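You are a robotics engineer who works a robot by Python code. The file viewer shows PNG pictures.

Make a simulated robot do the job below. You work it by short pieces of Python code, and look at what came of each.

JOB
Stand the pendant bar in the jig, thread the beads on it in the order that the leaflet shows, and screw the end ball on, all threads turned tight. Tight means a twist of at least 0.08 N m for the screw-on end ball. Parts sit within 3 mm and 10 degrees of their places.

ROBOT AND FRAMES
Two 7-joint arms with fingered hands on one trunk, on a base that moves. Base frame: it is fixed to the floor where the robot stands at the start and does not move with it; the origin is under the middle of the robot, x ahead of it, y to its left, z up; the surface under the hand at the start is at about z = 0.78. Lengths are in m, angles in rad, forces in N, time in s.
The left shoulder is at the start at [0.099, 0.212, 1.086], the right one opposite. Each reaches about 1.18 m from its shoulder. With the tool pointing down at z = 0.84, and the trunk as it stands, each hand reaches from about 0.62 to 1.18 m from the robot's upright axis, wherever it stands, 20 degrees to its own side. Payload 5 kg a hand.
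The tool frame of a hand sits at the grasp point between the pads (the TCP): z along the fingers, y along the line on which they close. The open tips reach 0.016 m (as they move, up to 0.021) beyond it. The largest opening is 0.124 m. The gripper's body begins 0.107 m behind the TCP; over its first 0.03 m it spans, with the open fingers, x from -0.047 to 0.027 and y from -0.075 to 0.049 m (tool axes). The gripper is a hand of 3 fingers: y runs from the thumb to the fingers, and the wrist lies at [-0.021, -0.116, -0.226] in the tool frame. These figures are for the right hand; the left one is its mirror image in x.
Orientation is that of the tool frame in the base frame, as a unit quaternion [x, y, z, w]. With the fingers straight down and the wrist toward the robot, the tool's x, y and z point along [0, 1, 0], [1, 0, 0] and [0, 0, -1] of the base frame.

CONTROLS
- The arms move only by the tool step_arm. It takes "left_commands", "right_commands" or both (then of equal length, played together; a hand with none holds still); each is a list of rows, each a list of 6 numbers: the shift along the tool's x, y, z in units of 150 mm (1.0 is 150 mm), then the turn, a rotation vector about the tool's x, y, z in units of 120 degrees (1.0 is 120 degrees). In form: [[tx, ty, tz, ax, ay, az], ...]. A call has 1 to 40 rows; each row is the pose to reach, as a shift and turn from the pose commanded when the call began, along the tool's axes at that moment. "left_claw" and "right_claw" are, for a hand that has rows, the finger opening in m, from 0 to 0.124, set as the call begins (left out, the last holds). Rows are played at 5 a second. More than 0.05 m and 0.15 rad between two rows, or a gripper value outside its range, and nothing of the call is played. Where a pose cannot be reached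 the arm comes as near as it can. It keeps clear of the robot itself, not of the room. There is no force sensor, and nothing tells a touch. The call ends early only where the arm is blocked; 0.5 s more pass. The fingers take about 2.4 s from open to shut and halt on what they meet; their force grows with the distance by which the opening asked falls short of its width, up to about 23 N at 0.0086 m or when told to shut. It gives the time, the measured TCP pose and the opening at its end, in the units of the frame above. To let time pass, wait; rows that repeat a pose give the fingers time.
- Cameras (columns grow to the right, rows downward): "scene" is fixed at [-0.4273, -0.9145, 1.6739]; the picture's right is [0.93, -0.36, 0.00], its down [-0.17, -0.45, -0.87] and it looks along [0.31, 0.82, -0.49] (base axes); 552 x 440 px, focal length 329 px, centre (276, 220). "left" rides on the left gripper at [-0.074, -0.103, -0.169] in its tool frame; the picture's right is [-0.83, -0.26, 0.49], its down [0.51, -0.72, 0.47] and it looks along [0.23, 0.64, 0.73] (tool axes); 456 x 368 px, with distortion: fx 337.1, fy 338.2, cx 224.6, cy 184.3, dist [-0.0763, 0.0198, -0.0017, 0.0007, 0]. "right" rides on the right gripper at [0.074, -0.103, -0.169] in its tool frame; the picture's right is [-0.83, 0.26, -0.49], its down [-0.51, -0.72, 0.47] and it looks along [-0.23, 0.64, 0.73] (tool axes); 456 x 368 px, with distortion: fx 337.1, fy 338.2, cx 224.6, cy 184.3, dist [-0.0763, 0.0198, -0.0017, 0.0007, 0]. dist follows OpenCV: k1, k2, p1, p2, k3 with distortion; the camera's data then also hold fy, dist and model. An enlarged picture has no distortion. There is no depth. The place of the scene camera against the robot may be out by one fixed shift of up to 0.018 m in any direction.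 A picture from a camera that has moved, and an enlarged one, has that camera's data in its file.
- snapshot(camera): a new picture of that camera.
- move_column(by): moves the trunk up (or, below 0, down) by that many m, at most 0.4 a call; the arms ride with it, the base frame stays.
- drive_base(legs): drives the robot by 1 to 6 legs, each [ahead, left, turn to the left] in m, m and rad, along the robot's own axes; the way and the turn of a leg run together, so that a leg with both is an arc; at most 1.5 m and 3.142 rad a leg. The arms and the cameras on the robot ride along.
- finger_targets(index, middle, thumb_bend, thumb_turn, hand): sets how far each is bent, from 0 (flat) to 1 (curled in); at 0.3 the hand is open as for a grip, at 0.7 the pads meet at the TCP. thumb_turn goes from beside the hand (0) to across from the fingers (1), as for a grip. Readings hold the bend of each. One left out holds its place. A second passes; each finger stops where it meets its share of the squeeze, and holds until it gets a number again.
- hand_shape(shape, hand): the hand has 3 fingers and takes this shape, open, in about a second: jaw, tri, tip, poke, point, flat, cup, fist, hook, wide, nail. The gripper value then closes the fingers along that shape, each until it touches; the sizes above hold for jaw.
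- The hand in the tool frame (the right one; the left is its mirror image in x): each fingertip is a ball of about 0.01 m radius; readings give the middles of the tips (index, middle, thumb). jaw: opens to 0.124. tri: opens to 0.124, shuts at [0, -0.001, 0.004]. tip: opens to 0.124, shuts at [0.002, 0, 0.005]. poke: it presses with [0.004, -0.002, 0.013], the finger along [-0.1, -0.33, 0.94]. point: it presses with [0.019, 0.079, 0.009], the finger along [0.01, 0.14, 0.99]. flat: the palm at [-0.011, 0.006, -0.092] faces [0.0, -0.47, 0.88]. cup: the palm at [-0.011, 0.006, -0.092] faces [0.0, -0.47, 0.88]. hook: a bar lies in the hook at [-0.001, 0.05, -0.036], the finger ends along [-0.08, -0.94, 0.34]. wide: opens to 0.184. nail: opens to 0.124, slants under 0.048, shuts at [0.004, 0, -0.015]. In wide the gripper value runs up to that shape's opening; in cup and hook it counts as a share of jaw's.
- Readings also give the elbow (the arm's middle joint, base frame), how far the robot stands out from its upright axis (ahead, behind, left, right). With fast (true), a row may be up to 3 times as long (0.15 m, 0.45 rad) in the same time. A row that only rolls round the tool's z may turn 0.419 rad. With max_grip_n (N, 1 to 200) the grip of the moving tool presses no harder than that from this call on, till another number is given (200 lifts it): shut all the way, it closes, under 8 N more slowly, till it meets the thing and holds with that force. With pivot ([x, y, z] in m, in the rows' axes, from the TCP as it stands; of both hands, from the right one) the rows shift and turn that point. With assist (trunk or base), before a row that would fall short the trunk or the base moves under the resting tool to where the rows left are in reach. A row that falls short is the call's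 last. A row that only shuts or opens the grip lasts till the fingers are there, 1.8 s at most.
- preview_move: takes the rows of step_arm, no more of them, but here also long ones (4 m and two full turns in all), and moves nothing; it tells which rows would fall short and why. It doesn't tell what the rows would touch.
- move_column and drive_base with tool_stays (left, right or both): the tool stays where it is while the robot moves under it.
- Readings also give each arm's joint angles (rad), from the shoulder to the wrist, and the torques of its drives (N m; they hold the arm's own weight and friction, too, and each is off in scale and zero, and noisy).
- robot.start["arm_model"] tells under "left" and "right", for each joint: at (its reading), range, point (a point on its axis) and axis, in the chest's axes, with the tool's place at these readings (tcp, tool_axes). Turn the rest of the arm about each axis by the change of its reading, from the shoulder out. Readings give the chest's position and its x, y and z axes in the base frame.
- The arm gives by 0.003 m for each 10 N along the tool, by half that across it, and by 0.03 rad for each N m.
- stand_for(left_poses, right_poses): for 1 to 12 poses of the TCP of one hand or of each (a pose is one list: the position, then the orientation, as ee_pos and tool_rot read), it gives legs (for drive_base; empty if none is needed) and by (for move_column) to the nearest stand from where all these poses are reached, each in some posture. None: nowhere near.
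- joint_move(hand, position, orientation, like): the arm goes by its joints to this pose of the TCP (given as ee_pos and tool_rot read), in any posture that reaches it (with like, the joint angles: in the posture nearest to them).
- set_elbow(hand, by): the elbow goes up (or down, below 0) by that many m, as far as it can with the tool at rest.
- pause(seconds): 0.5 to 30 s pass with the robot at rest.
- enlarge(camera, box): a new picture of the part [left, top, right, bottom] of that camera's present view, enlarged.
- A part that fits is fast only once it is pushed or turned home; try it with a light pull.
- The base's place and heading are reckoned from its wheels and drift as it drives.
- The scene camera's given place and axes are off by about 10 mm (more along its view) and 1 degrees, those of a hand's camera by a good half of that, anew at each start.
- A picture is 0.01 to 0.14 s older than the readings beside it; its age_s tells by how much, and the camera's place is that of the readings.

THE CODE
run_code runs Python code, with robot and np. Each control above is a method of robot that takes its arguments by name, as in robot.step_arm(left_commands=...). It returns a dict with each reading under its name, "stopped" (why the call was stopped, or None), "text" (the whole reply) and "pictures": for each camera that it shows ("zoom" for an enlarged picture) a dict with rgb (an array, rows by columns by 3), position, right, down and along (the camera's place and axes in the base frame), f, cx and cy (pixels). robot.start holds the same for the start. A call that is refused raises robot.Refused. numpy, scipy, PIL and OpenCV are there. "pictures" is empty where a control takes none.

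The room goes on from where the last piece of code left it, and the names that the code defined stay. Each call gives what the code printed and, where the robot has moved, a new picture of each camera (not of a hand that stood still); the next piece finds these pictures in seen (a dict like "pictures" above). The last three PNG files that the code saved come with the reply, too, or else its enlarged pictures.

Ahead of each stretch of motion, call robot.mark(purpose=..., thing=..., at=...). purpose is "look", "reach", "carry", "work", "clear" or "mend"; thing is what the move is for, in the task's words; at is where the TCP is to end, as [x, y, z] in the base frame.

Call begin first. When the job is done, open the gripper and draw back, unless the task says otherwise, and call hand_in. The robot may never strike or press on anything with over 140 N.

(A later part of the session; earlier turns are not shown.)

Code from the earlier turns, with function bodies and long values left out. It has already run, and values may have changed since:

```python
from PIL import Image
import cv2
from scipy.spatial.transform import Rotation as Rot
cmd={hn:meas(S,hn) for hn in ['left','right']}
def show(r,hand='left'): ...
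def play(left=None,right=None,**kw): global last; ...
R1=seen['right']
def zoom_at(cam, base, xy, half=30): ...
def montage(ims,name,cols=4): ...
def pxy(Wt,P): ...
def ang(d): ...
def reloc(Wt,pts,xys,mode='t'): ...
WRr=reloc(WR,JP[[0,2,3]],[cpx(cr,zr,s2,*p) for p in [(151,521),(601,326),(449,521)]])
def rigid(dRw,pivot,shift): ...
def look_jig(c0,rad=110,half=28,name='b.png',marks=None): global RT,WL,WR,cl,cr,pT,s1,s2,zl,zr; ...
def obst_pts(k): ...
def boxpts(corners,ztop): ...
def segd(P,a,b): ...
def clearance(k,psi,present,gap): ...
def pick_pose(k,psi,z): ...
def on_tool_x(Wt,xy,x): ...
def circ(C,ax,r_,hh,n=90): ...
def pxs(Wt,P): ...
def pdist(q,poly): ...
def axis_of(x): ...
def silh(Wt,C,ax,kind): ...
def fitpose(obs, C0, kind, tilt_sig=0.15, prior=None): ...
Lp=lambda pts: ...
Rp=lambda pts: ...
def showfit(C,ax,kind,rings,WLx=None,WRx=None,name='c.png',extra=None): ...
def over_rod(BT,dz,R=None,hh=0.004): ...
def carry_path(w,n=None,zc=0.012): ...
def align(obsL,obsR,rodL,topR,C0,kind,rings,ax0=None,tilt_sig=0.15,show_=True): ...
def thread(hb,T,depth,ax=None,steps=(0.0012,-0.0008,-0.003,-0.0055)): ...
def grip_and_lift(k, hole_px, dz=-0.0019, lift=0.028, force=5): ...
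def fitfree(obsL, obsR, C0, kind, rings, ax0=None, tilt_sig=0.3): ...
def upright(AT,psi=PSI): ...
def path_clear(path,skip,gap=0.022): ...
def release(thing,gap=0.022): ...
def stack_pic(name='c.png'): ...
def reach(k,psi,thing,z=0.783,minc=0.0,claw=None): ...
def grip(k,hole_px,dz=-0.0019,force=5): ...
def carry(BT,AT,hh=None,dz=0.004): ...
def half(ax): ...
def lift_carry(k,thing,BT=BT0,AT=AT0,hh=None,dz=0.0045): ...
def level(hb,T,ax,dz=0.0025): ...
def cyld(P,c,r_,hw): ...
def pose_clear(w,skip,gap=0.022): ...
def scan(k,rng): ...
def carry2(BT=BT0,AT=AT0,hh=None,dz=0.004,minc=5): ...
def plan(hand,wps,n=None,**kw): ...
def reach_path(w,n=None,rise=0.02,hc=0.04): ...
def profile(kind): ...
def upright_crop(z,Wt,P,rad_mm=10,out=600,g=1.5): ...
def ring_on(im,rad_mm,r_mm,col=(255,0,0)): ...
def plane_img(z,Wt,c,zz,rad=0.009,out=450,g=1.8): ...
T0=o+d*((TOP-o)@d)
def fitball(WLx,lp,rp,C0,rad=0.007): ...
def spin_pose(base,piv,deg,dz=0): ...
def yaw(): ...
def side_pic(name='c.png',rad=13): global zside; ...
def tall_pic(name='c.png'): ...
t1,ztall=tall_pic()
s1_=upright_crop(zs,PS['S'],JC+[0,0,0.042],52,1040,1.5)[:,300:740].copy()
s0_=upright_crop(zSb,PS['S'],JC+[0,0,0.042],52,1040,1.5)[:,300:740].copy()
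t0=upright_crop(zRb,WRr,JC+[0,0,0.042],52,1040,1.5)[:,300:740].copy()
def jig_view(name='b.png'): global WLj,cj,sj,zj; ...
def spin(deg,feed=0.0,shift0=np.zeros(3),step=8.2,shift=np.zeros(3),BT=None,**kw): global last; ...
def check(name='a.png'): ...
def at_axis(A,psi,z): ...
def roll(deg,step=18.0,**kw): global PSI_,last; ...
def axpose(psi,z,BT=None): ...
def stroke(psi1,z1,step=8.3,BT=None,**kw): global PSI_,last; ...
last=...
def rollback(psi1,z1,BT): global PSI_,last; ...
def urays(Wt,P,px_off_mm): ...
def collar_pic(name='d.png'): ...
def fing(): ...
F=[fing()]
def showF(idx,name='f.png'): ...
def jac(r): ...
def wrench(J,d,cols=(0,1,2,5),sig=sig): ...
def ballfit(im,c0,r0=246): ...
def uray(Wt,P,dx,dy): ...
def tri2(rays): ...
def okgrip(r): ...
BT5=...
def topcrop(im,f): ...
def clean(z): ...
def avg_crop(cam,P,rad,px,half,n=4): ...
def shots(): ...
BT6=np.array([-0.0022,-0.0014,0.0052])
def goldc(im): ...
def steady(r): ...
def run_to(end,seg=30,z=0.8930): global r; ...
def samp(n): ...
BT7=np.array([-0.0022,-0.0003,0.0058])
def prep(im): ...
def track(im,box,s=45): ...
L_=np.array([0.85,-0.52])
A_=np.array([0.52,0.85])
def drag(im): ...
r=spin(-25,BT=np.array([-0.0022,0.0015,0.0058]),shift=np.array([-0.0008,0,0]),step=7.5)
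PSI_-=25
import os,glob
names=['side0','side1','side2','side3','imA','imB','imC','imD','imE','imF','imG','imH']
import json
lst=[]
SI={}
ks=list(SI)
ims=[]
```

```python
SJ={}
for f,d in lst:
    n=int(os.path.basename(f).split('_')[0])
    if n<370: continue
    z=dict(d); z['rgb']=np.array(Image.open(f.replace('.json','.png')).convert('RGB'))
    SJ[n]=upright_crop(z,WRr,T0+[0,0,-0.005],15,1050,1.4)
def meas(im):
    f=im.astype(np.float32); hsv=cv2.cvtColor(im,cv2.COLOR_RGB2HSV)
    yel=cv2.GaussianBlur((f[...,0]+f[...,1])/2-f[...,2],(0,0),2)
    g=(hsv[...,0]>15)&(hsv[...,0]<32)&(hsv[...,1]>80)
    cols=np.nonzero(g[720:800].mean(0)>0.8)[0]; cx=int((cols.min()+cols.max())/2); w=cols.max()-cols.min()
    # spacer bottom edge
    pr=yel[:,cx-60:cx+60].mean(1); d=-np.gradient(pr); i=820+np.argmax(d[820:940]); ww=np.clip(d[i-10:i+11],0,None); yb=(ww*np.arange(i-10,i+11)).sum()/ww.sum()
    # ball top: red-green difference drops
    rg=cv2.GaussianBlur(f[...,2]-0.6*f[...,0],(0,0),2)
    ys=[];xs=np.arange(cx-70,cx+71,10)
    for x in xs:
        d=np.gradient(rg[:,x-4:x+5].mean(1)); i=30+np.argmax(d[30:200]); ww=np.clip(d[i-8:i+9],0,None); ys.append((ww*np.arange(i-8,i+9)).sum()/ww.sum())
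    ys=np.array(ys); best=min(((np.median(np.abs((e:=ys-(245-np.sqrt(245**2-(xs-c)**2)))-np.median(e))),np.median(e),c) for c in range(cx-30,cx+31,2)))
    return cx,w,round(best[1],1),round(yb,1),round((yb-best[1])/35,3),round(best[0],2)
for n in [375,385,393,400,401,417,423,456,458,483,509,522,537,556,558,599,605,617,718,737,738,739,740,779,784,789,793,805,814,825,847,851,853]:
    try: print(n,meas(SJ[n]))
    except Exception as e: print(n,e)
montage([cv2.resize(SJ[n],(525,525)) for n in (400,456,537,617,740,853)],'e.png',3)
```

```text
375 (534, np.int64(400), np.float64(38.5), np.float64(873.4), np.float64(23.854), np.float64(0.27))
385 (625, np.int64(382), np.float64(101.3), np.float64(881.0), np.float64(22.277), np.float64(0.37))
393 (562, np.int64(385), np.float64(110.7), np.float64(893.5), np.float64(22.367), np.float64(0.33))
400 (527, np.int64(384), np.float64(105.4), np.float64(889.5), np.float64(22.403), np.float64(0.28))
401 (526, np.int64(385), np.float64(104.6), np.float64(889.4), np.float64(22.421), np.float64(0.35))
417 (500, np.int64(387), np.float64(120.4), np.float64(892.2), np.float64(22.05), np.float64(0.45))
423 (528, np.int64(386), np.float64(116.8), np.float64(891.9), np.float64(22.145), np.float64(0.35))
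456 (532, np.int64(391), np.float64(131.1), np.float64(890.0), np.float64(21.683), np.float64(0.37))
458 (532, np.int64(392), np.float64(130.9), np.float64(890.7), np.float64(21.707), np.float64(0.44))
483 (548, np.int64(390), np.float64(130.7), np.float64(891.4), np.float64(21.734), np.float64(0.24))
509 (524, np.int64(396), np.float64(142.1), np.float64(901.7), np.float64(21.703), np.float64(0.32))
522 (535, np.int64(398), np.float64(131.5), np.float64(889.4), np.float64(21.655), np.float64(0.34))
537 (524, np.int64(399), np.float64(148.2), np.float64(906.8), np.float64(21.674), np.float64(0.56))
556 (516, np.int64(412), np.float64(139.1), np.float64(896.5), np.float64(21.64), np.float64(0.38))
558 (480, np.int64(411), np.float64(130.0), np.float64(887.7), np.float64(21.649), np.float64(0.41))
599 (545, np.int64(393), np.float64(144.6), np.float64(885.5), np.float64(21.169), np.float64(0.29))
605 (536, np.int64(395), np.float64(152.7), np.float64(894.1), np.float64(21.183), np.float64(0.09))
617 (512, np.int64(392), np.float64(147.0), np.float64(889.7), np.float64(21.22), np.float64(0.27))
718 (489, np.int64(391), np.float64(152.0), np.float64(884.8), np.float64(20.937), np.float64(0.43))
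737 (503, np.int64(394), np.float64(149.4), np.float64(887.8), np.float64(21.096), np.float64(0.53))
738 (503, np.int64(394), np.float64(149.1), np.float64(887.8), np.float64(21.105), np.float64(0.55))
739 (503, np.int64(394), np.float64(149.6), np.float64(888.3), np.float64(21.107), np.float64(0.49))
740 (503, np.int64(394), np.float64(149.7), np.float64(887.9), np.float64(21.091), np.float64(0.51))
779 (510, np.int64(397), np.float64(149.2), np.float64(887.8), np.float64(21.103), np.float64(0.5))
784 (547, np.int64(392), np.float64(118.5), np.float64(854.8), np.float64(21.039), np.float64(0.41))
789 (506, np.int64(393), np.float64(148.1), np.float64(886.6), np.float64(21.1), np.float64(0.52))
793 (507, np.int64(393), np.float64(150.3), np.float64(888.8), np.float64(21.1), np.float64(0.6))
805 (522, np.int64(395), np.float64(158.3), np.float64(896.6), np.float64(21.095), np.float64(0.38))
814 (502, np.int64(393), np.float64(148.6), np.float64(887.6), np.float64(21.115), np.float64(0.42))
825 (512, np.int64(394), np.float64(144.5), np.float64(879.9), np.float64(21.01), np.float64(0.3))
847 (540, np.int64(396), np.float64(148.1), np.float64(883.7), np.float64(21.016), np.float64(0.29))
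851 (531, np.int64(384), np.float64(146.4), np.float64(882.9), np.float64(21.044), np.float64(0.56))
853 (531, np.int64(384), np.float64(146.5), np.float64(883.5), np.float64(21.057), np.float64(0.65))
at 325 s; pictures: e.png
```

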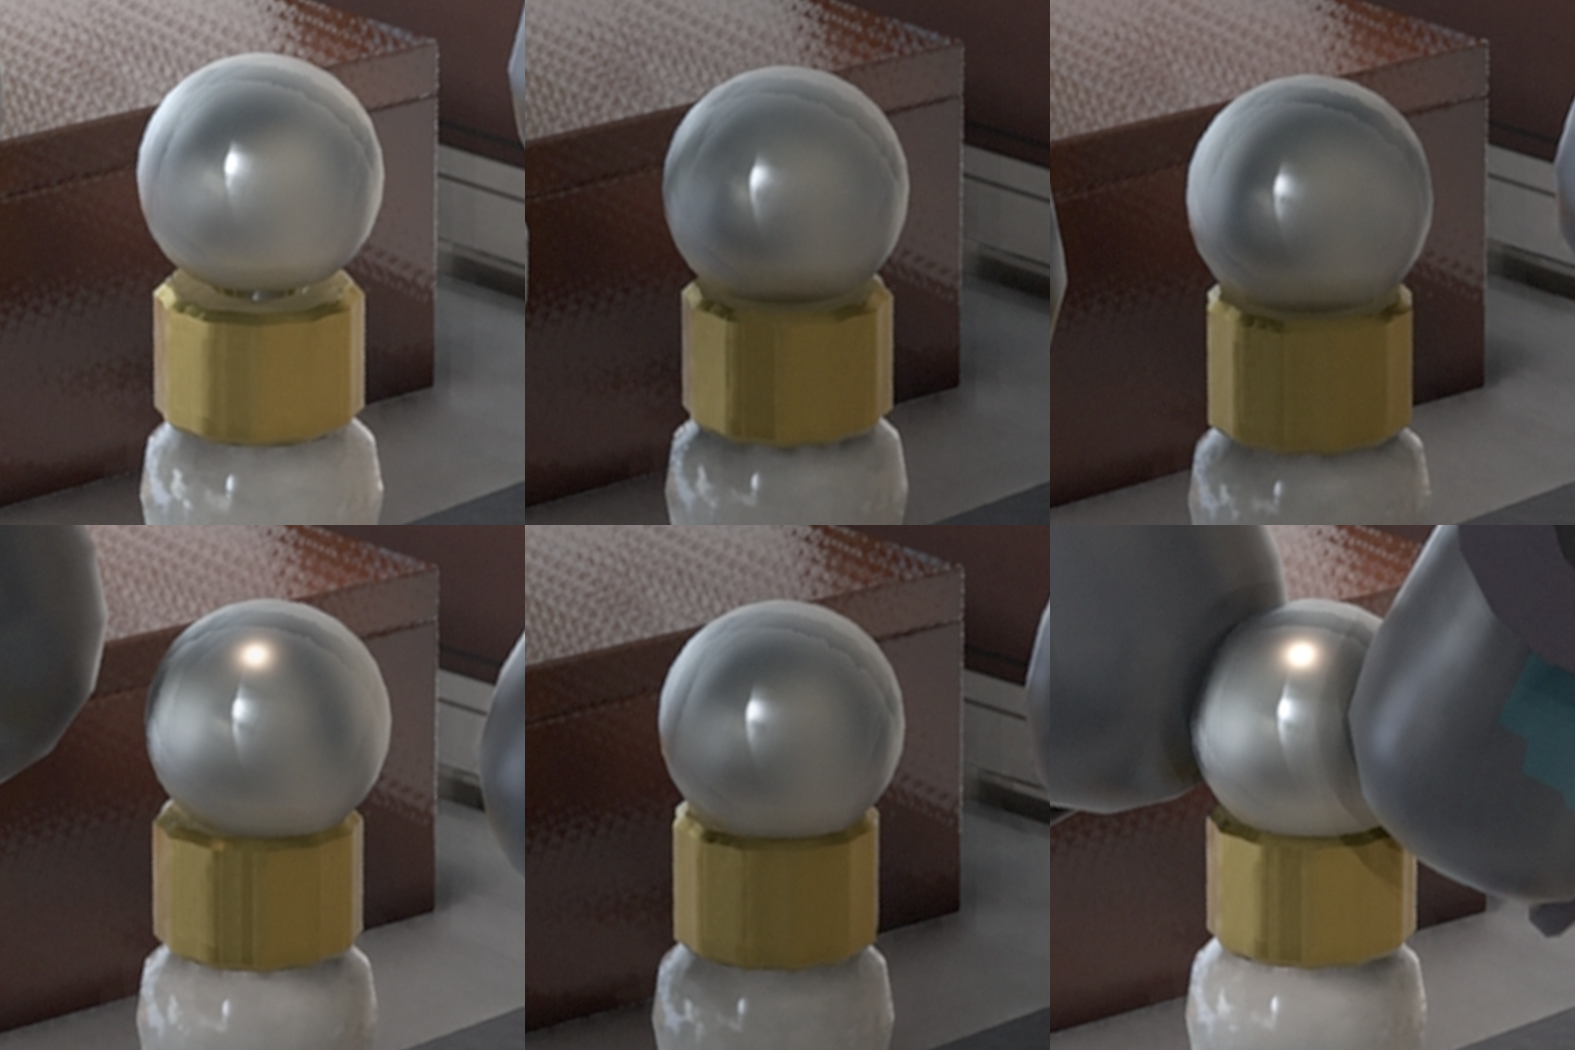

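```python
def gr(im,s=2.5):
    g=cv2.GaussianBlur(cv2.cvtColor(im,cv2.COLOR_RGB2GRAY).astype(np.float32),(0,0),s); return g
def tm(a,b,box,s=45,grad=False):
    A,B=gr(a),gr(b)
    if grad: A=A-cv2.GaussianBlur(A,(0,0),12); B=B-cv2.GaussianBlur(B,(0,0),12)
    x0,y0,x1,y1=box; X0,Y0=max(0,x0-s),max(0,y0-s)
    m=cv2.matchTemplate(B[Y0:y1+s,X0:x1+s],A[y0:y1,x0:x1],cv2.TM_CCOEFF_NORMED); _,v,_,(i,j)=cv2.minMaxLoc(m)
    def sub(a,b,c): return 0.5*(a-c)/(a-2*b+c)
    dx=sub(*m[j,i-1:i+2]) if 0<i<m.shape[1]-1 else 0; dy=sub(*m[j-1:j+2,i]) if 0<j<m.shape[0]-1 else 0
    return np.array([i+dx+X0-x0,j+dy+Y0-y0,v])
SK={}
for f,d in lst:
    n=int(os.path.basename(f).split('_')[0])
    if n<370: continue
    z=dict(d); z['rgb']=np.array(Image.open(f.replace('.json','.png')).convert('RGB'))
    SK[n]=upright_crop(z,WRr,T0+[0,0,-0.008],19,1330,1.4)
Image.fromarray(np.hstack([SK[740][:,330:1000],SK[853][:,330:1000]])).save('e.png')
for n in [400,423,456,483,522,537,556,558,599,605,617,718,737,738,739,740,779,784,789,793,805,814,825,847,851,853]:
    top=tm(SK[740],SK[n],(560,150,740,250),60,True); wb=tm(SK[740],SK[n],(480,950,780,1100),60,True); sp=tm(SK[740],SK[n],(430,850,860,950),60,True)
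    print(n,np.round(top,1),np.round(sp,1),np.round(wb,1),' ball-white',round(top[1]-wb[1],1),' ball-spacer',round(top[1]-sp[1],1))
```

```text
400 [  6.6 -44.1   0.7] [25.6  3.1  0.8] [27.   4.5  0.9]  ball-white -48.6  ball-spacer -47.2
423 [ -8.9 -33.    0.8] [20.8  2.7  0.8] [21.8  3.7  0.9]  ball-white -36.7  ball-spacer -35.7
456 [ 11.9 -19.    0.8] [25.8 -2.2  0.8] [27.   0.4  0.9]  ball-white -19.4  ball-spacer -16.8
483 [ 18.3 -18.6   0.8] [41.8 -1.5  0.8] [43.   0.3  0.9]  ball-white -18.9  ball-spacer -17.1
522 [ 16.9 -17.7   0.8] [30.6 -3.7  0.7] [24.2 31.   0.4]  ball-white -48.7  ball-spacer -14.0
537 [ 1.3 -0.5  1. ] [20.6 15.9  0.8] [22.5 16.   0.9]  ball-white -16.5  ball-spacer -16.5
556 [  5.  -10.    0.8] [17.6  5.1  0.8] [19.1  5.1  0.9]  ball-white -15.1  ball-spacer -15.1
558 [-31.3 -20.3   0.8] [-14.6  -4.1   0.7] [-12.5  -5.2   0.9]  ball-white -15.1  ball-spacer -16.2
599 [60.  -5.3  0.8] [47.5 -2.9  0.8] [49.1 -1.4  0.9]  ball-white -3.8  ball-spacer -2.4
605 [45.8  2.8  0.8] [39.9  5.5  0.8] [41.4  7.4  0.9]  ball-white -4.6  ball-spacer -2.7
617 [22.5 -2.4  0.9] [18.3  2.   0.8] [18.6  3.8  0.9]  ball-white -6.2  ball-spacer -4.4
718 [-19.1   3.4   0.8] [-12.6   2.6   0.9] [-11.1   2.1   0.9]  ball-white 1.3  ball-spacer 0.8
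737 [0. 0. 1.] [-0. -0.  1.] [ 0. -0.  1.]  ball-white 0.1  ball-spacer 0.1
738 [0. 0. 1.] [-0.  0.  1.] [ 0. -0.  1.]  ball-white 0.1  ball-spacer 0.0
739 [0. 0. 1.] [-0. -0.  1.] [-0.  -0.1  1. ]  ball-white 0.1  ball-spacer 0.0
740 [ 0. -0.  1.] [-0. -0.  1.] [0. 0. 1.]  ball-white -0.0  ball-spacer 0.0
779 [0.9 0.2 1. ] [3.9 0.2 0.9] [3.5 0.1 0.9]  ball-white 0.0  ball-spacer -0.0
784 [ 51.7 -30.3   0.8] [ 39.7 -31.4   0.8] [ 39.9 -29.9   0.9]  ball-white -0.4  ball-spacer 1.1
789 [ 0.7 -0.8  1. ] [ 4.  -1.3  0.9] [ 3.8 -0.2  0.9]  ball-white -0.6  ball-spacer 0.6
793 [3.1 0.3 0.9] [ 4.6 -0.1  0.9] [4.2 0.9 0.9]  ball-white -0.6  ball-spacer 0.4
805 [24.2  7.8  0.9] [20.2  6.1  0.9] [19.7  7.9  0.9]  ball-white -0.1  ball-spacer 1.7
814 [-0.2 -0.7  1. ] [ 1.8 -1.6  0.9] [ 1.1 -0.3  1. ]  ball-white -0.4  ball-spacer 0.9
825 [ 1.9 -4.3  0.9] [11.  -6.9  0.8] [10.2 -5.1  0.9]  ball-white 0.8  ball-spacer 2.6
847 [42.6 -1.8  0.9] [35.1 -3.6  0.7] [34.3 -2.9  0.9]  ball-white 1.1  ball-spacer 1.8
851 [22.3 -1.1  0.8] [16.9 -6.3  0.7] [16.5 -3.6  0.9]  ball-white 2.5  ball-spacer 5.2
853 [22.3 -1.1  0.8] [16.8 -6.3  0.7] [16.5 -3.6  0.9]  ball-white 2.5  ball-spacer 5.2
at 325 s; pictures: e.png
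```

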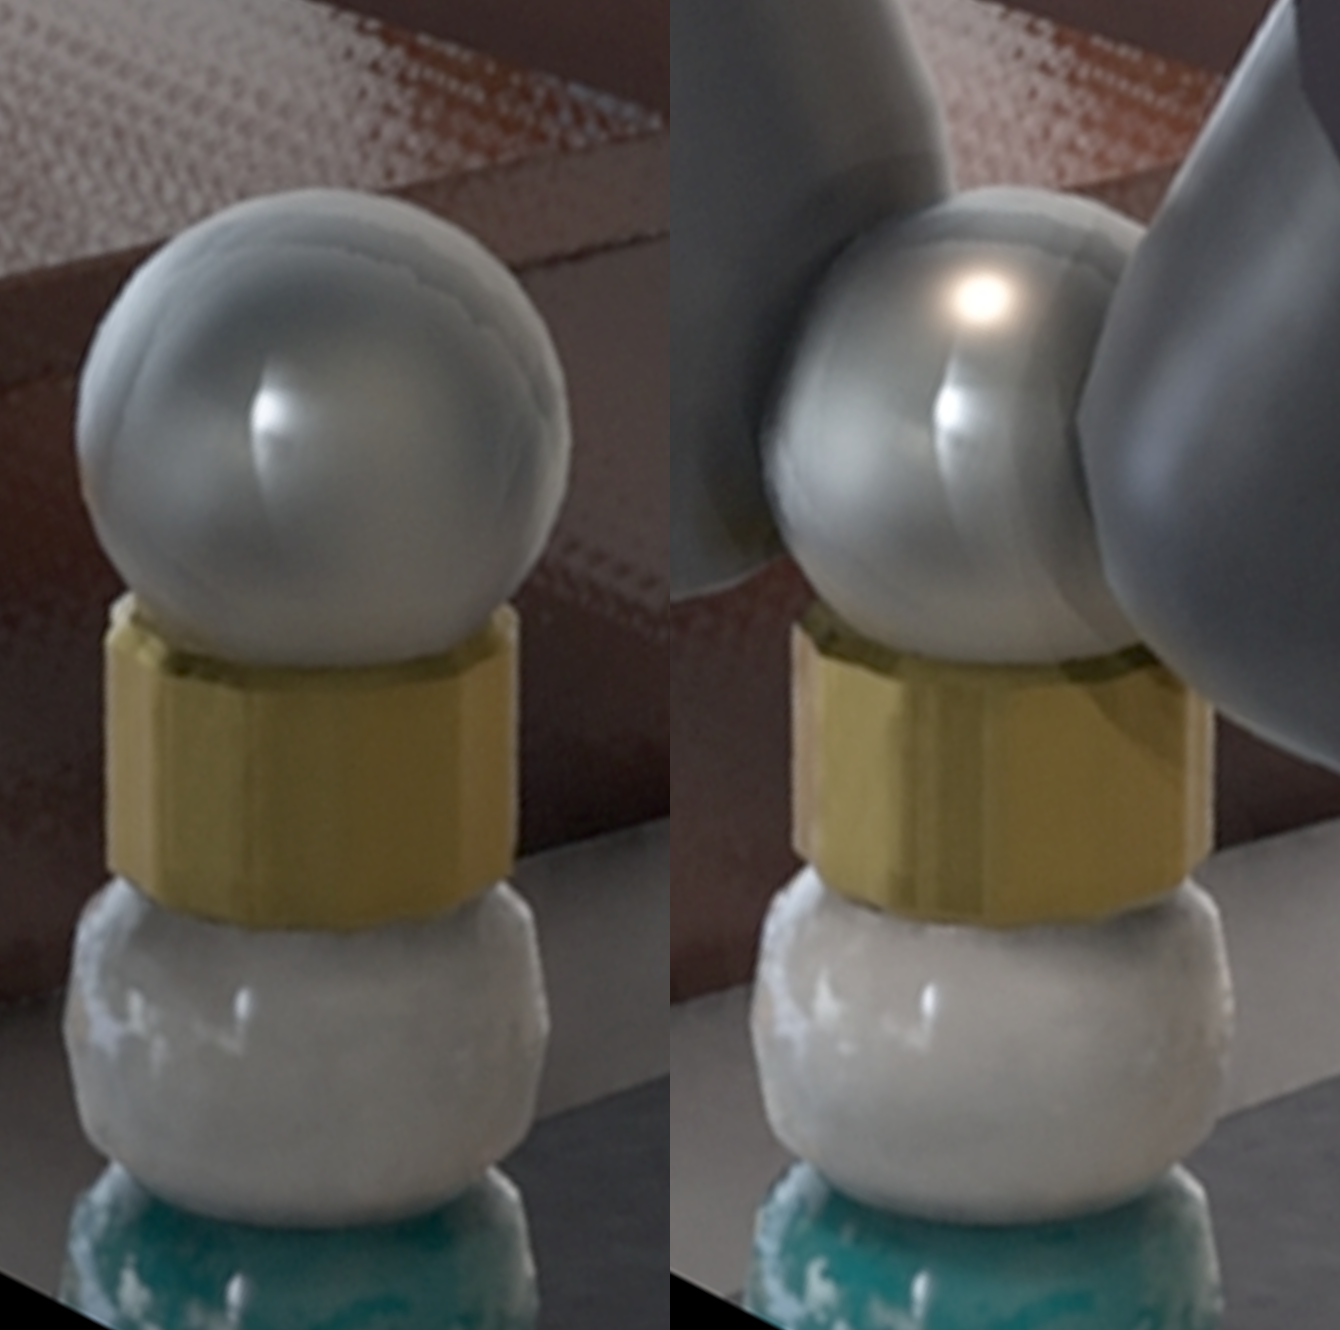

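```python
print(PSI_,cmd['left'][0],axpose(PSI_,0.8945,BT6)[0],axpose(PSI_,0.8945,BT7)[0],axpose(PSI_,0.8945,BT5)[0])
for i in range(33,43): print(i,goldc(F[i]),np.round(drag(F[i]),1))
```

```text
-53 [0.6177 0.0087 0.8945] [0.618  0.0069 0.8945] [0.6173 0.0078 0.8945] [0.6176 0.0071 0.8945]
33 (array([458.7, 393.2]), 531) [ -1.6  -6.6   5.    2.6 -27.4   0.9   0.9]
34 (array([470.3, 403.5]), 426) [  1.5  -6.8   8.3   3.3 -10.    0.9   0.9]
35 (array([473.9, 403.4]), 386) [0. 0. 0. 0. 0. 1. 1.]
36 (array([479.5, 392.9]), 245) [14.   0.5 13.5 -1.9 -0.8  0.8  0.8]
37 (array([487.5, 392.3]), 202) [25.3 -2.2 27.5  2.6 -0.2  0.8  0.8]
38 (array([478.6, 388. ]), 268) [ 18.3  -3.8  22.2  -5.1 -12.8   0.8   0.7]
39 (array([476.6, 389.6]), 362) [ 10.4  -8.3  18.7  -1.8 -13.2   0.8   0.7]
40 (array([475.9, 393.7]), 433) [  7.6  -8.3  15.8  -4.7 -13.2   0.8   0.7]
41 (array([477.2, 394. ]), 578) [  4.4  -1.6   6.   -9.  -12.7   0.8   0.7]
42 (array([484.1, 392.1]), 426) [ 12.4  -0.8  13.1  -8.8 -12.1   0.7   0.6]
at 325 s; pictures: none, as the robot has not moved
```

```python
g0=goldc(F[35])[0]
def go(end,seg=30,z=0.8945,BT=BT7,dmax=26):
    global r
    while PSI_>end+0.5:
        ps=max(end,PSI_-seg)
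        robot.mark(purpose='work',thing='screw-on end ball',at=[float(v) for v in axpose(ps,z,BT)[0]])
        r=stroke(ps,z,BT=BT,step=8); F.append(fing())
        d=drag(F[-1]); g,n=goldc(F[-1]); lat=(g-g0)@L_; ax=(g-g0)@A_
        print('   >> drag',np.round(d,1),'ball lat',round(lat,1),'ax',round(ax,1),'rel',round(lat-(d[0]+d[1])/2,1),n)
        if not okgrip(r) or d[2]>dmax or abs(lat-(d[0]+d[1])/2)>16 or abs(ax)>22 or r['stopped'] or min(d[5],d[6])<0.4: return False
    return True
print(go(-113)); showF([-3,-2,-1,35],'f.png')
```

```text
Traceback (most recent call last):
  File "code191", line 12, in <module>
    print(go(-113)); showF([-3,-2,-1,35],'f.png')
          ~~^^^^^^
  File "code191", line 7, in go
    r=stroke(ps,z,BT=BT,step=8); F.append(fing())
  File "code111", line 16, in stroke
    r=robot.step_arm(left_commands=rows,**kw); cmd['left']=(p,R); PSI_=psi1; last=r; show(r); print('   torques',r['left_joint torques'],'psi',PSI_)
                                                                                     ~~~~^^^
  File "code9", line 25, in show
    p,R=meas(r,hand)
        ~~~~^^^^^^^^
TypeError: meas() takes 1 positional argument but 2 were given
at 327 s; pictures: scene, left
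```

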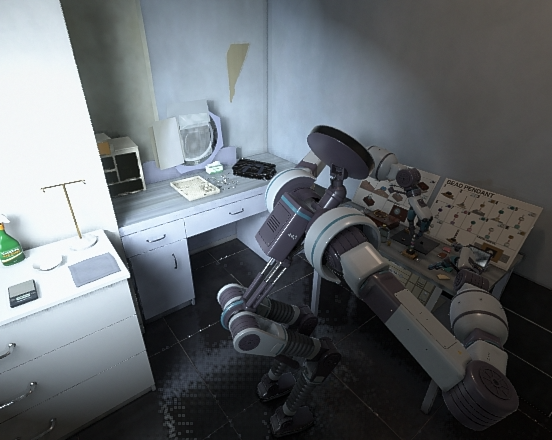

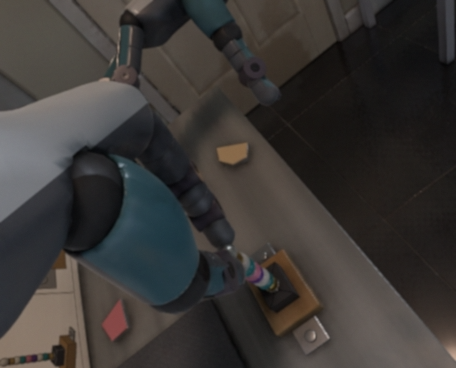

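```python
meas_ball=meas
def meas(r,hand='left'):
    return np.array(r[hand+'_ee_pos']),Rot.from_quat(r[hand+'_tool_rot']).as_matrix()
show(last); print(PSI_,last['left_joint torques'])
F.append(fing()); d=drag(F[-1]); g,n=goldc(F[-1]); print(np.round(d,1),(g-g0)@L_,(g-g0)@A_)
showF([-2,-1],'f.png')
```

```text
t 326.6 stopped None left pos [0.6196 0.0062 0.8945] err mm [ 1.5 -1.   0. ] rot err deg [ 0.02 -0.23 -1.66] gap 0.008 elbow [0.4496, 0.5258, 1.1728]
   q [2.492, 0.791, -1.824, 2.066, 1.892, -0.806, -0.281] tips [[-0.0035, 0.0146, 0.0051], [0.013, -0.0028, -0.0705], [-0.0006, -0.014, 0.0028]]
-83 [36.19, -3.9, 15.57, -0.59, 0.26, 0.98, 0.2]
[  9.3  -0.8  10.1  -9.5 -12.1   0.7   0.6] 12.900999999999994 -1.8029999999999489
at 327 s; pictures: f.png
```

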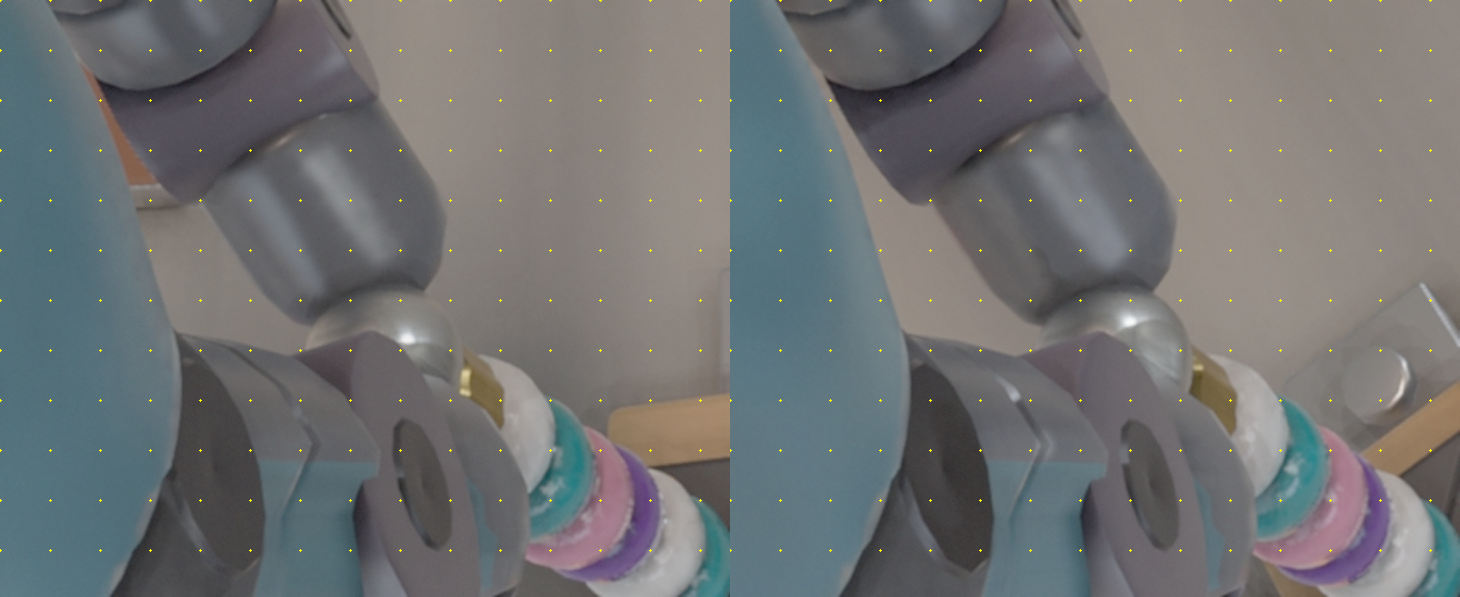

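```python
print(go(-173)); showF([-4,-3,-2,-1],'f.png'); side_pic('c.png')
```

```text
t 328.4 stopped None left pos [0.62   0.0068 0.8964] err mm [1.8 0.1 1.9] rot err deg [-0.11  0.02 -2.07] gap 0.0084 elbow [0.4795, 0.495, 1.1376]
   q [2.372, 0.712, -1.688, 1.895, 2.196, -1.094, -0.939] tips [[-0.004, 0.0137, 0.0055], [0.013, -0.0028, -0.0705], [-0.0004, -0.0124, 0.0023]]
   torques [36.04, -3.55, 15.1, 0.36, 0.36, 0.28, 0.15] psi -113
   >> drag [ -2.1   1.3  -3.4 -11.8  -9.7   0.8   0.6] ball lat 11.7 ax 15.6 rel 12.1 1002
t 330.1 stopped None left pos [0.6183 0.0047 0.8966] err mm [ 0.9 -1.1  2.1] rot err deg [ 0.1  -0.05 -1.87] gap 0.0088 elbow [0.5151, 0.4508, 1.1217]
   q [2.339, 0.592, -1.634, 1.758, 2.307, -1.419, -1.384] tips [[-0.004, 0.0137, 0.0055], [0.013, -0.0028, -0.0705], [-0.0024, -0.0128, 0.0029]]
   torques [38.41, -1.24, 14.3, -0.16, 0.56, 0.12, 0.12] psi -143
   >> drag [ 32.9  -2.3  35.2 -13.7  -9.6   0.7   0.6] ball lat 39.9 ax 9.0 rel 24.6 348
False
at 330 s; pictures: scene, left, f.png, c.png
```

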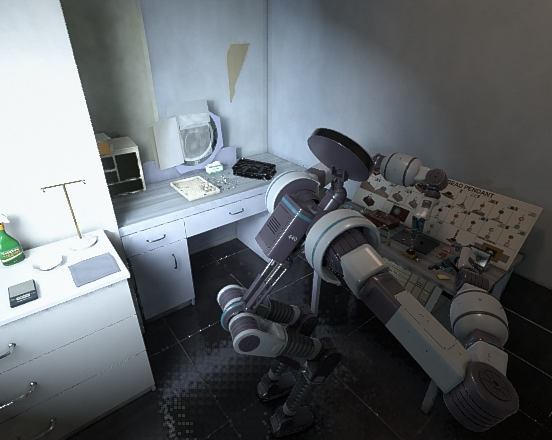

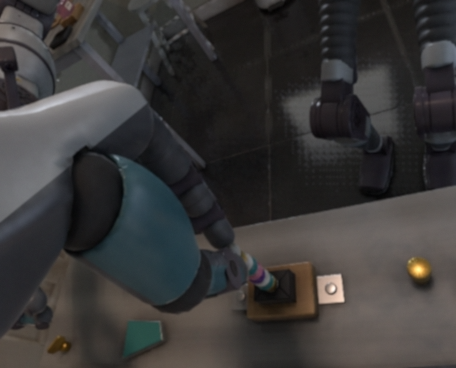

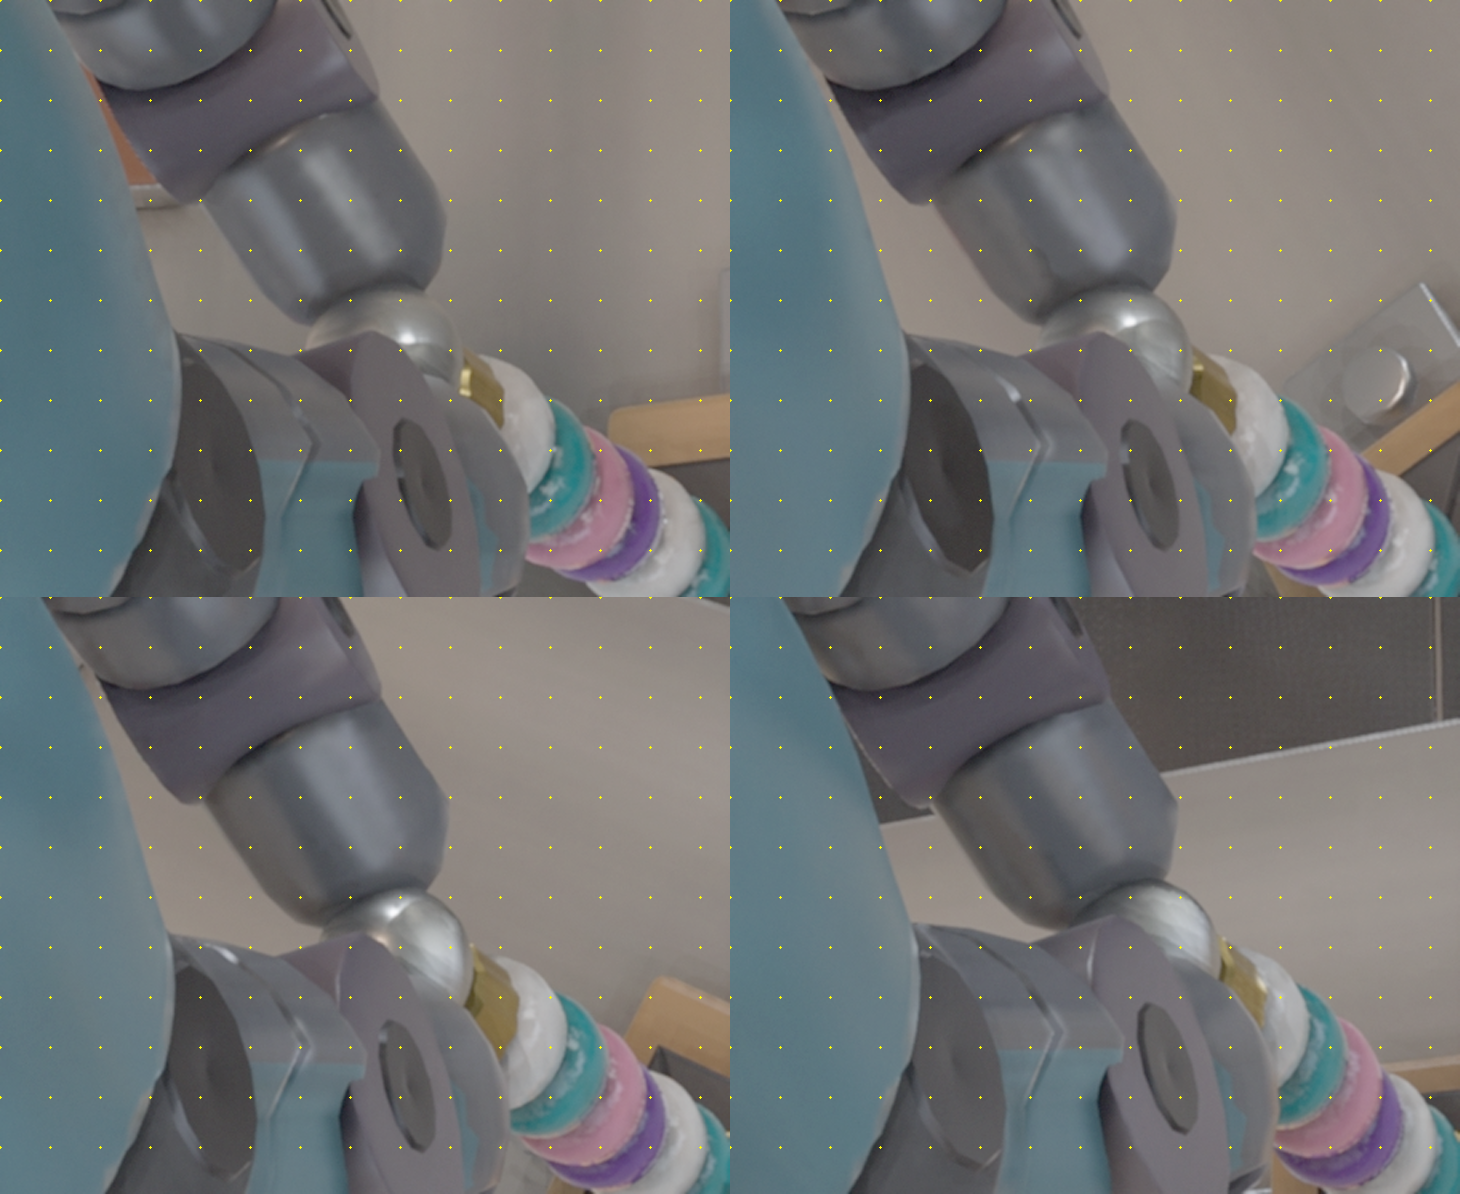

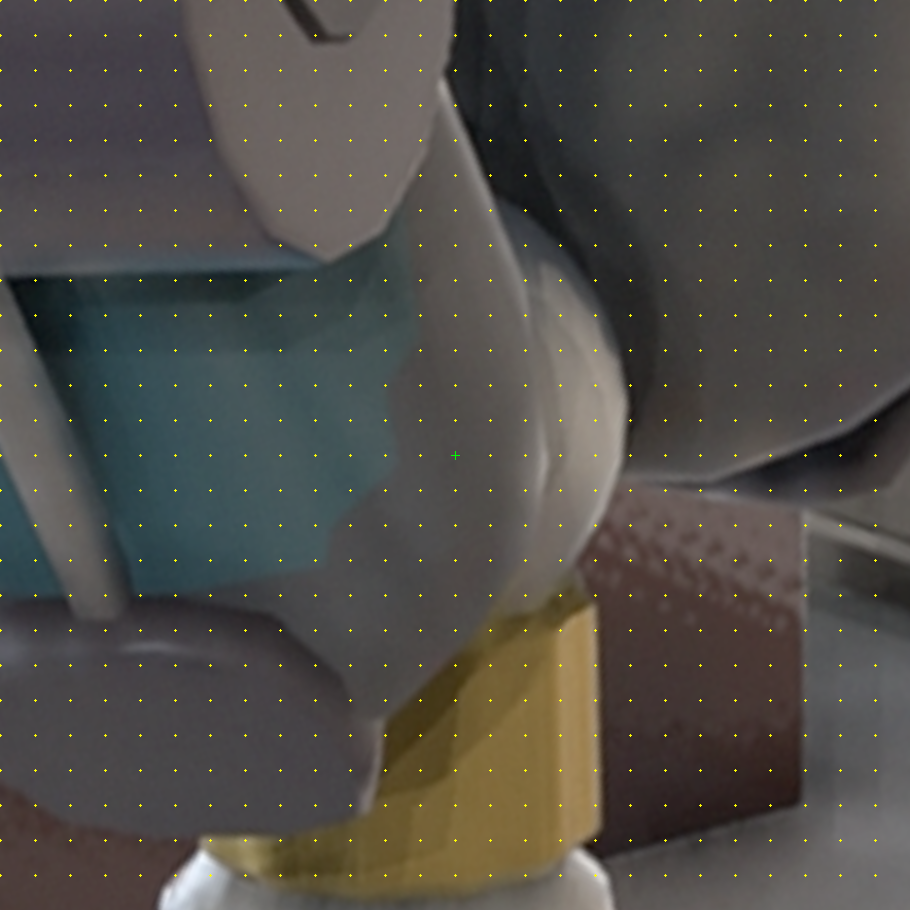

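```python
TL=[last['left_joint torques']]; glast=goldc(F[-1])[0]
for i in range(7):
    x=robot.pause(seconds=0.5); TL.append(x['left_joint torques']); F.append(fing())
    d=drag(F[-1]); g,n=goldc(F[-1]); print(x['left_joint torques'],np.round(d,1),'ball',round((g-g0)@L_,1),round((g-g0)@A_,1))
    if (g-glast)@L_>7 or d[2]<24: break
TL=np.array(TL); rL=x; print(TL.mean(0)); showF([-len(TL),-1],'f.png')
```

```text
[39.47, -3.41, 14.91, 0.62, 0.57, 0.01, 0.18] [ 29.7  -7.5  37.1 -12.2  -6.9   0.7   0.7] ball 36.3 10.9
[39.65, -2.77, 14.99, 0.97, 0.66, 0.19, 0.14] [ 19.9  -6.1  26.  -13.5  -7.2   0.8   0.7] ball 29.5 14.1
[39.24, -1.76, 15.31, 0.29, 0.67, 0.11, 0.03] [ 18.6  -6.1  24.7 -13.2  -7.2   0.8   0.7] ball 28.8 14.4
[39.18, -1.96, 15.1, -0.09, 0.71, 0.17, 0.09] [ 17.7  -6.1  23.8 -13.7  -7.2   0.8   0.7] ball 28.3 14.8
[39.19  -2.228 14.922  0.326  0.634  0.12   0.112]
at 332 s; pictures: scene, f.png
```

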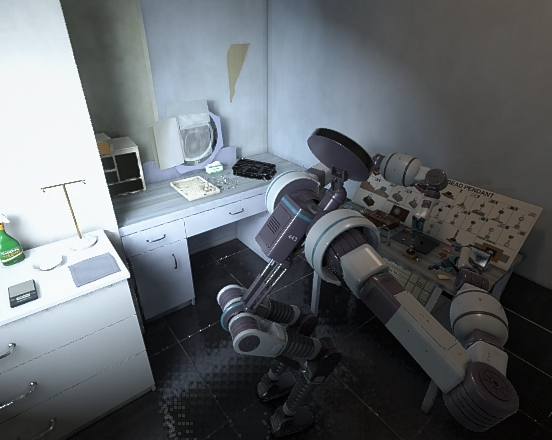

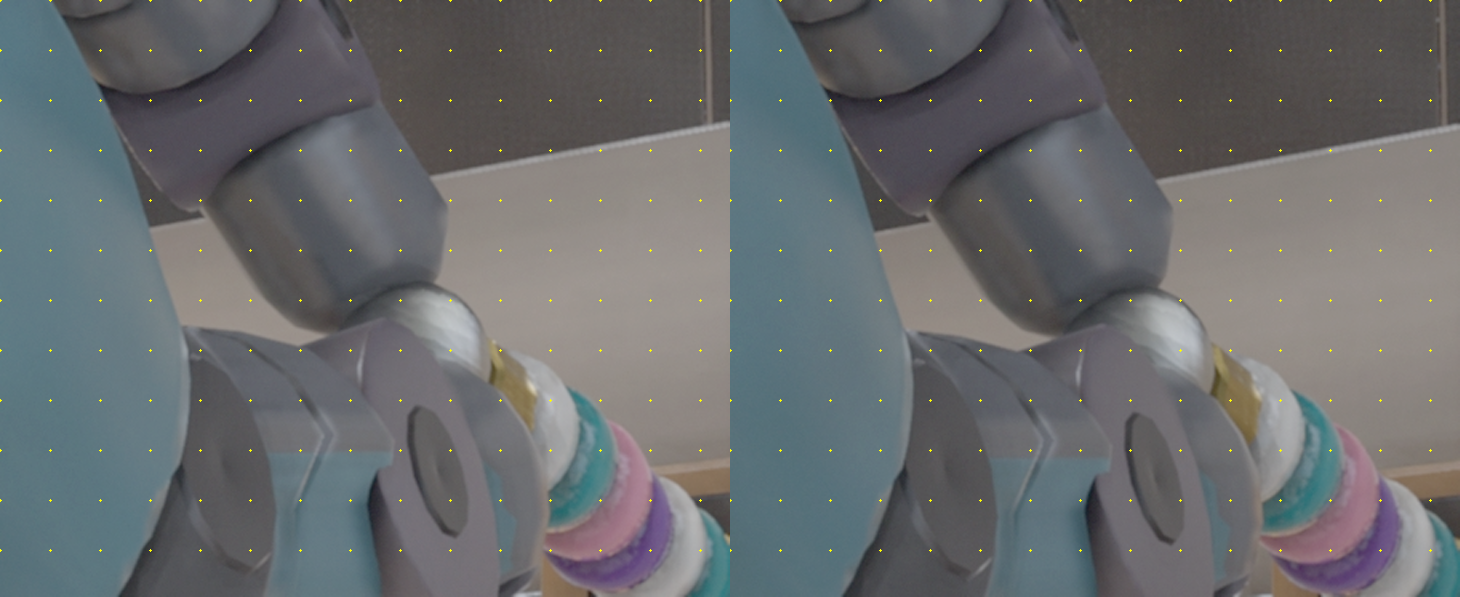

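```python
TL=list(TL)
for i in range(7):
    x=robot.pause(seconds=0.5); TL.append(x['left_joint torques']); F.append(fing())
    d=drag(F[-1]); g,n=goldc(F[-1]); print(x['left_joint torques'],np.round(d,1),'ball',round((g-g0)@L_,1),round((g-g0)@A_,1))
    if (g-glast)@L_>5 or d[2]<16: break
TL=np.array(TL); rL=x; print(TL.mean(0),x['left_ee_pos'])
robot.mark(purpose='clear',thing='screw-on end ball',at=[float(v) for v in cmd['left'][0]])
r=play([cmd['left']],left_claw=0.030)
TU,rU=samp(16); F.append(fing())
J,_=jac(rU); print(J)
sd=np.array([0.42,0.32,0.39,0.31,0.06,0.056,0.058]); sg=sd*np.sqrt(1/len(TL)+1/len(TU))
print(TL.mean(0)-TU.mean(0),sg)
print(wrench(J,TL.mean(0)-TU.mean(0),sig=sg))
showF([-2,-1],'f.png'); side_pic('c.png')
```

```text
[39.12, -1.9, 14.96, 0.96, 0.64, 0.14, 0.22] [  9.2  -6.1  15.3 -13.1  -7.2   0.8   0.7] ball 22.0 19.2
[39.1783 -2.1733 14.9283  0.4317  0.635   0.1233  0.13  ] [0.618, 0.0049, 0.8968]
t 334.3 stopped None left pos [0.6197 0.0053 0.8941] err mm [ 2.3 -0.5 -0.4] rot err deg [ 0.1  -0.05 -1.87] gap 0.029 elbow [0.5181, 0.4495, 1.1231]
   q [2.337, 0.593, -1.635, 1.759, 2.304, -1.415, -1.386] tips [[-0.0002, 0.0248, 0.0045], [0.0133, -0.0045, -0.0577], [0.0001, -0.0257, 0.004]]
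  mean [42.171 -2.053 17.502 -0.104  1.224  0.223  0.248] tips [[-0.0002, 0.0248, 0.0045], [0.0126, -0.0049, -0.0564], [0.0001, -0.0257, 0.004]] [0.6197, 0.0053, 0.8941]
[[ 0.1835  0.      0.5168  0.     -1.      0.    ]
 [ 0.203   0.4902  0.0252 -0.1232  0.      0.9924]
 [ 0.0816 -0.2038  0.4571 -0.823  -0.5588 -0.1022]
 [-0.4523 -0.082  -0.0441  0.0873  0.0533 -0.9947]
 [-0.2102 -0.0929  0.117  -0.3974  0.9175  0.0142]
 [ 0.1057 -0.2317  0.0031 -0.7371 -0.3285  0.5905]
 [-0.0427  0.0257  0.0139  0.4781  0.3639  0.7993]]
[-2.9929 -0.1202 -2.5735  0.536  -0.5887 -0.0998 -0.1181] [0.2011 0.1532 0.1867 0.1484 0.0287 0.0268 0.0278]
(array([-0.3402,  0.0623, -5.6029, -0.0634]), array([0.1357, 0.1156, 0.2338, 0.0296]), array([-0.1742,  0.7996,  0.1156,  0.5195,  0.0663,  0.2008, -0.2115]))
at 342 s; pictures: scene, left, f.png, c.png
```

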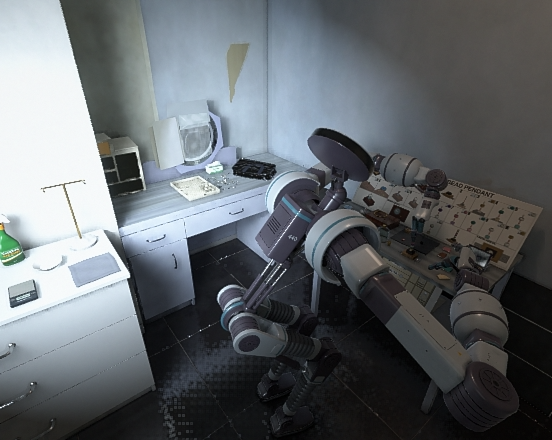

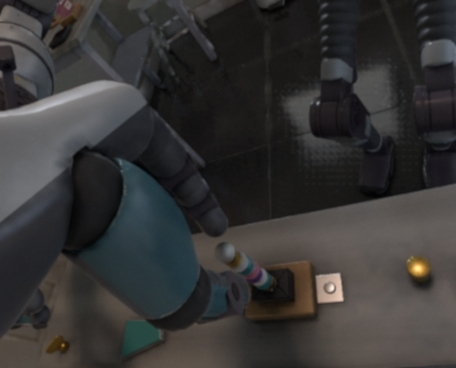

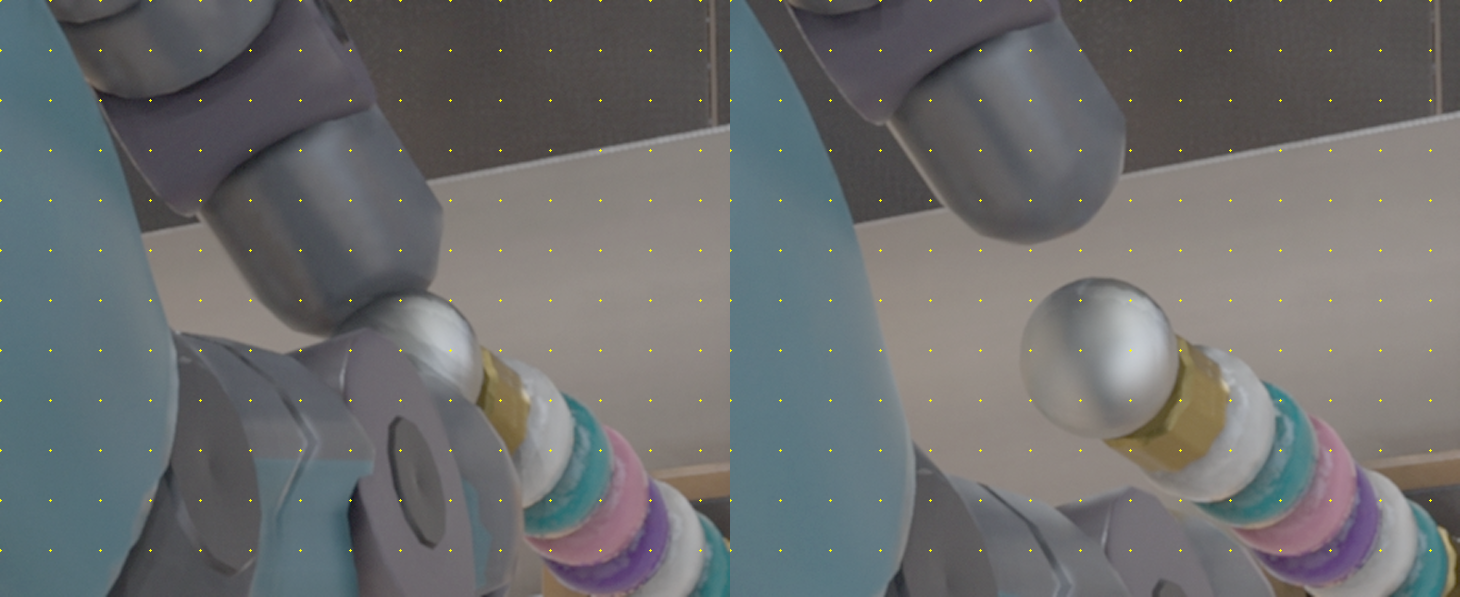

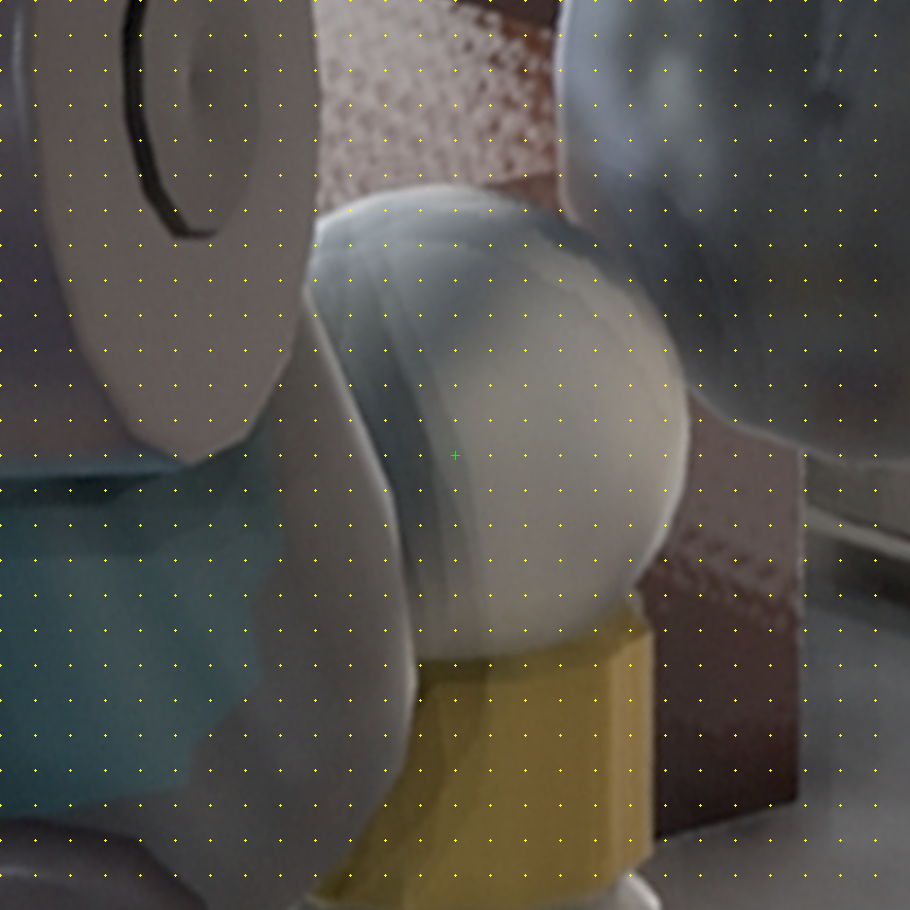

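```python
def sk():
    c=pxy(WRr,T0+[0,0,-0.002]); z=zoom_at('right',R1,c,28)
    return upright_crop(z,WRr,T0+[0,0,-0.008],19,1330,1.4)
now=sk()
Image.fromarray(np.hstack([SK[740][:,330:1000],SK[853][:,330:1000],now[:,330:1000]])).save('e.png')
for ref_ in (740,853):
    top=tm(SK[ref_],now,(590,150,740,240),60,True)
    print(ref_,'top',np.round(top,1))
    for nm,bx in (('white bottom',(560,1170,800,1260)),('white right',(780,930,900,1180)),('spacer bottom',(620,880,860,960))):
        w=tm(SK[ref_],now,bx,40,True); print('   ',nm,np.round(w,1),round(top[1]-w[1],1))
```

```text
740 top [-1.2  3.9  0.8]
    white bottom [5.9 0.8 0.9] 3.1
    white right [ 8.5 -0.6  0.9] 4.5
    spacer bottom [9.8 3.5 0.9] 0.4
853 top [-23.2   6.2   0.7]
    white bottom [-4.6  4.   0.9] 2.2
    white right [-8.1  1.8  0.8] 4.4
    spacer bottom [-3.6  8.5  0.7] -2.3
at 342 s; pictures: none, as the robot has not moved
```

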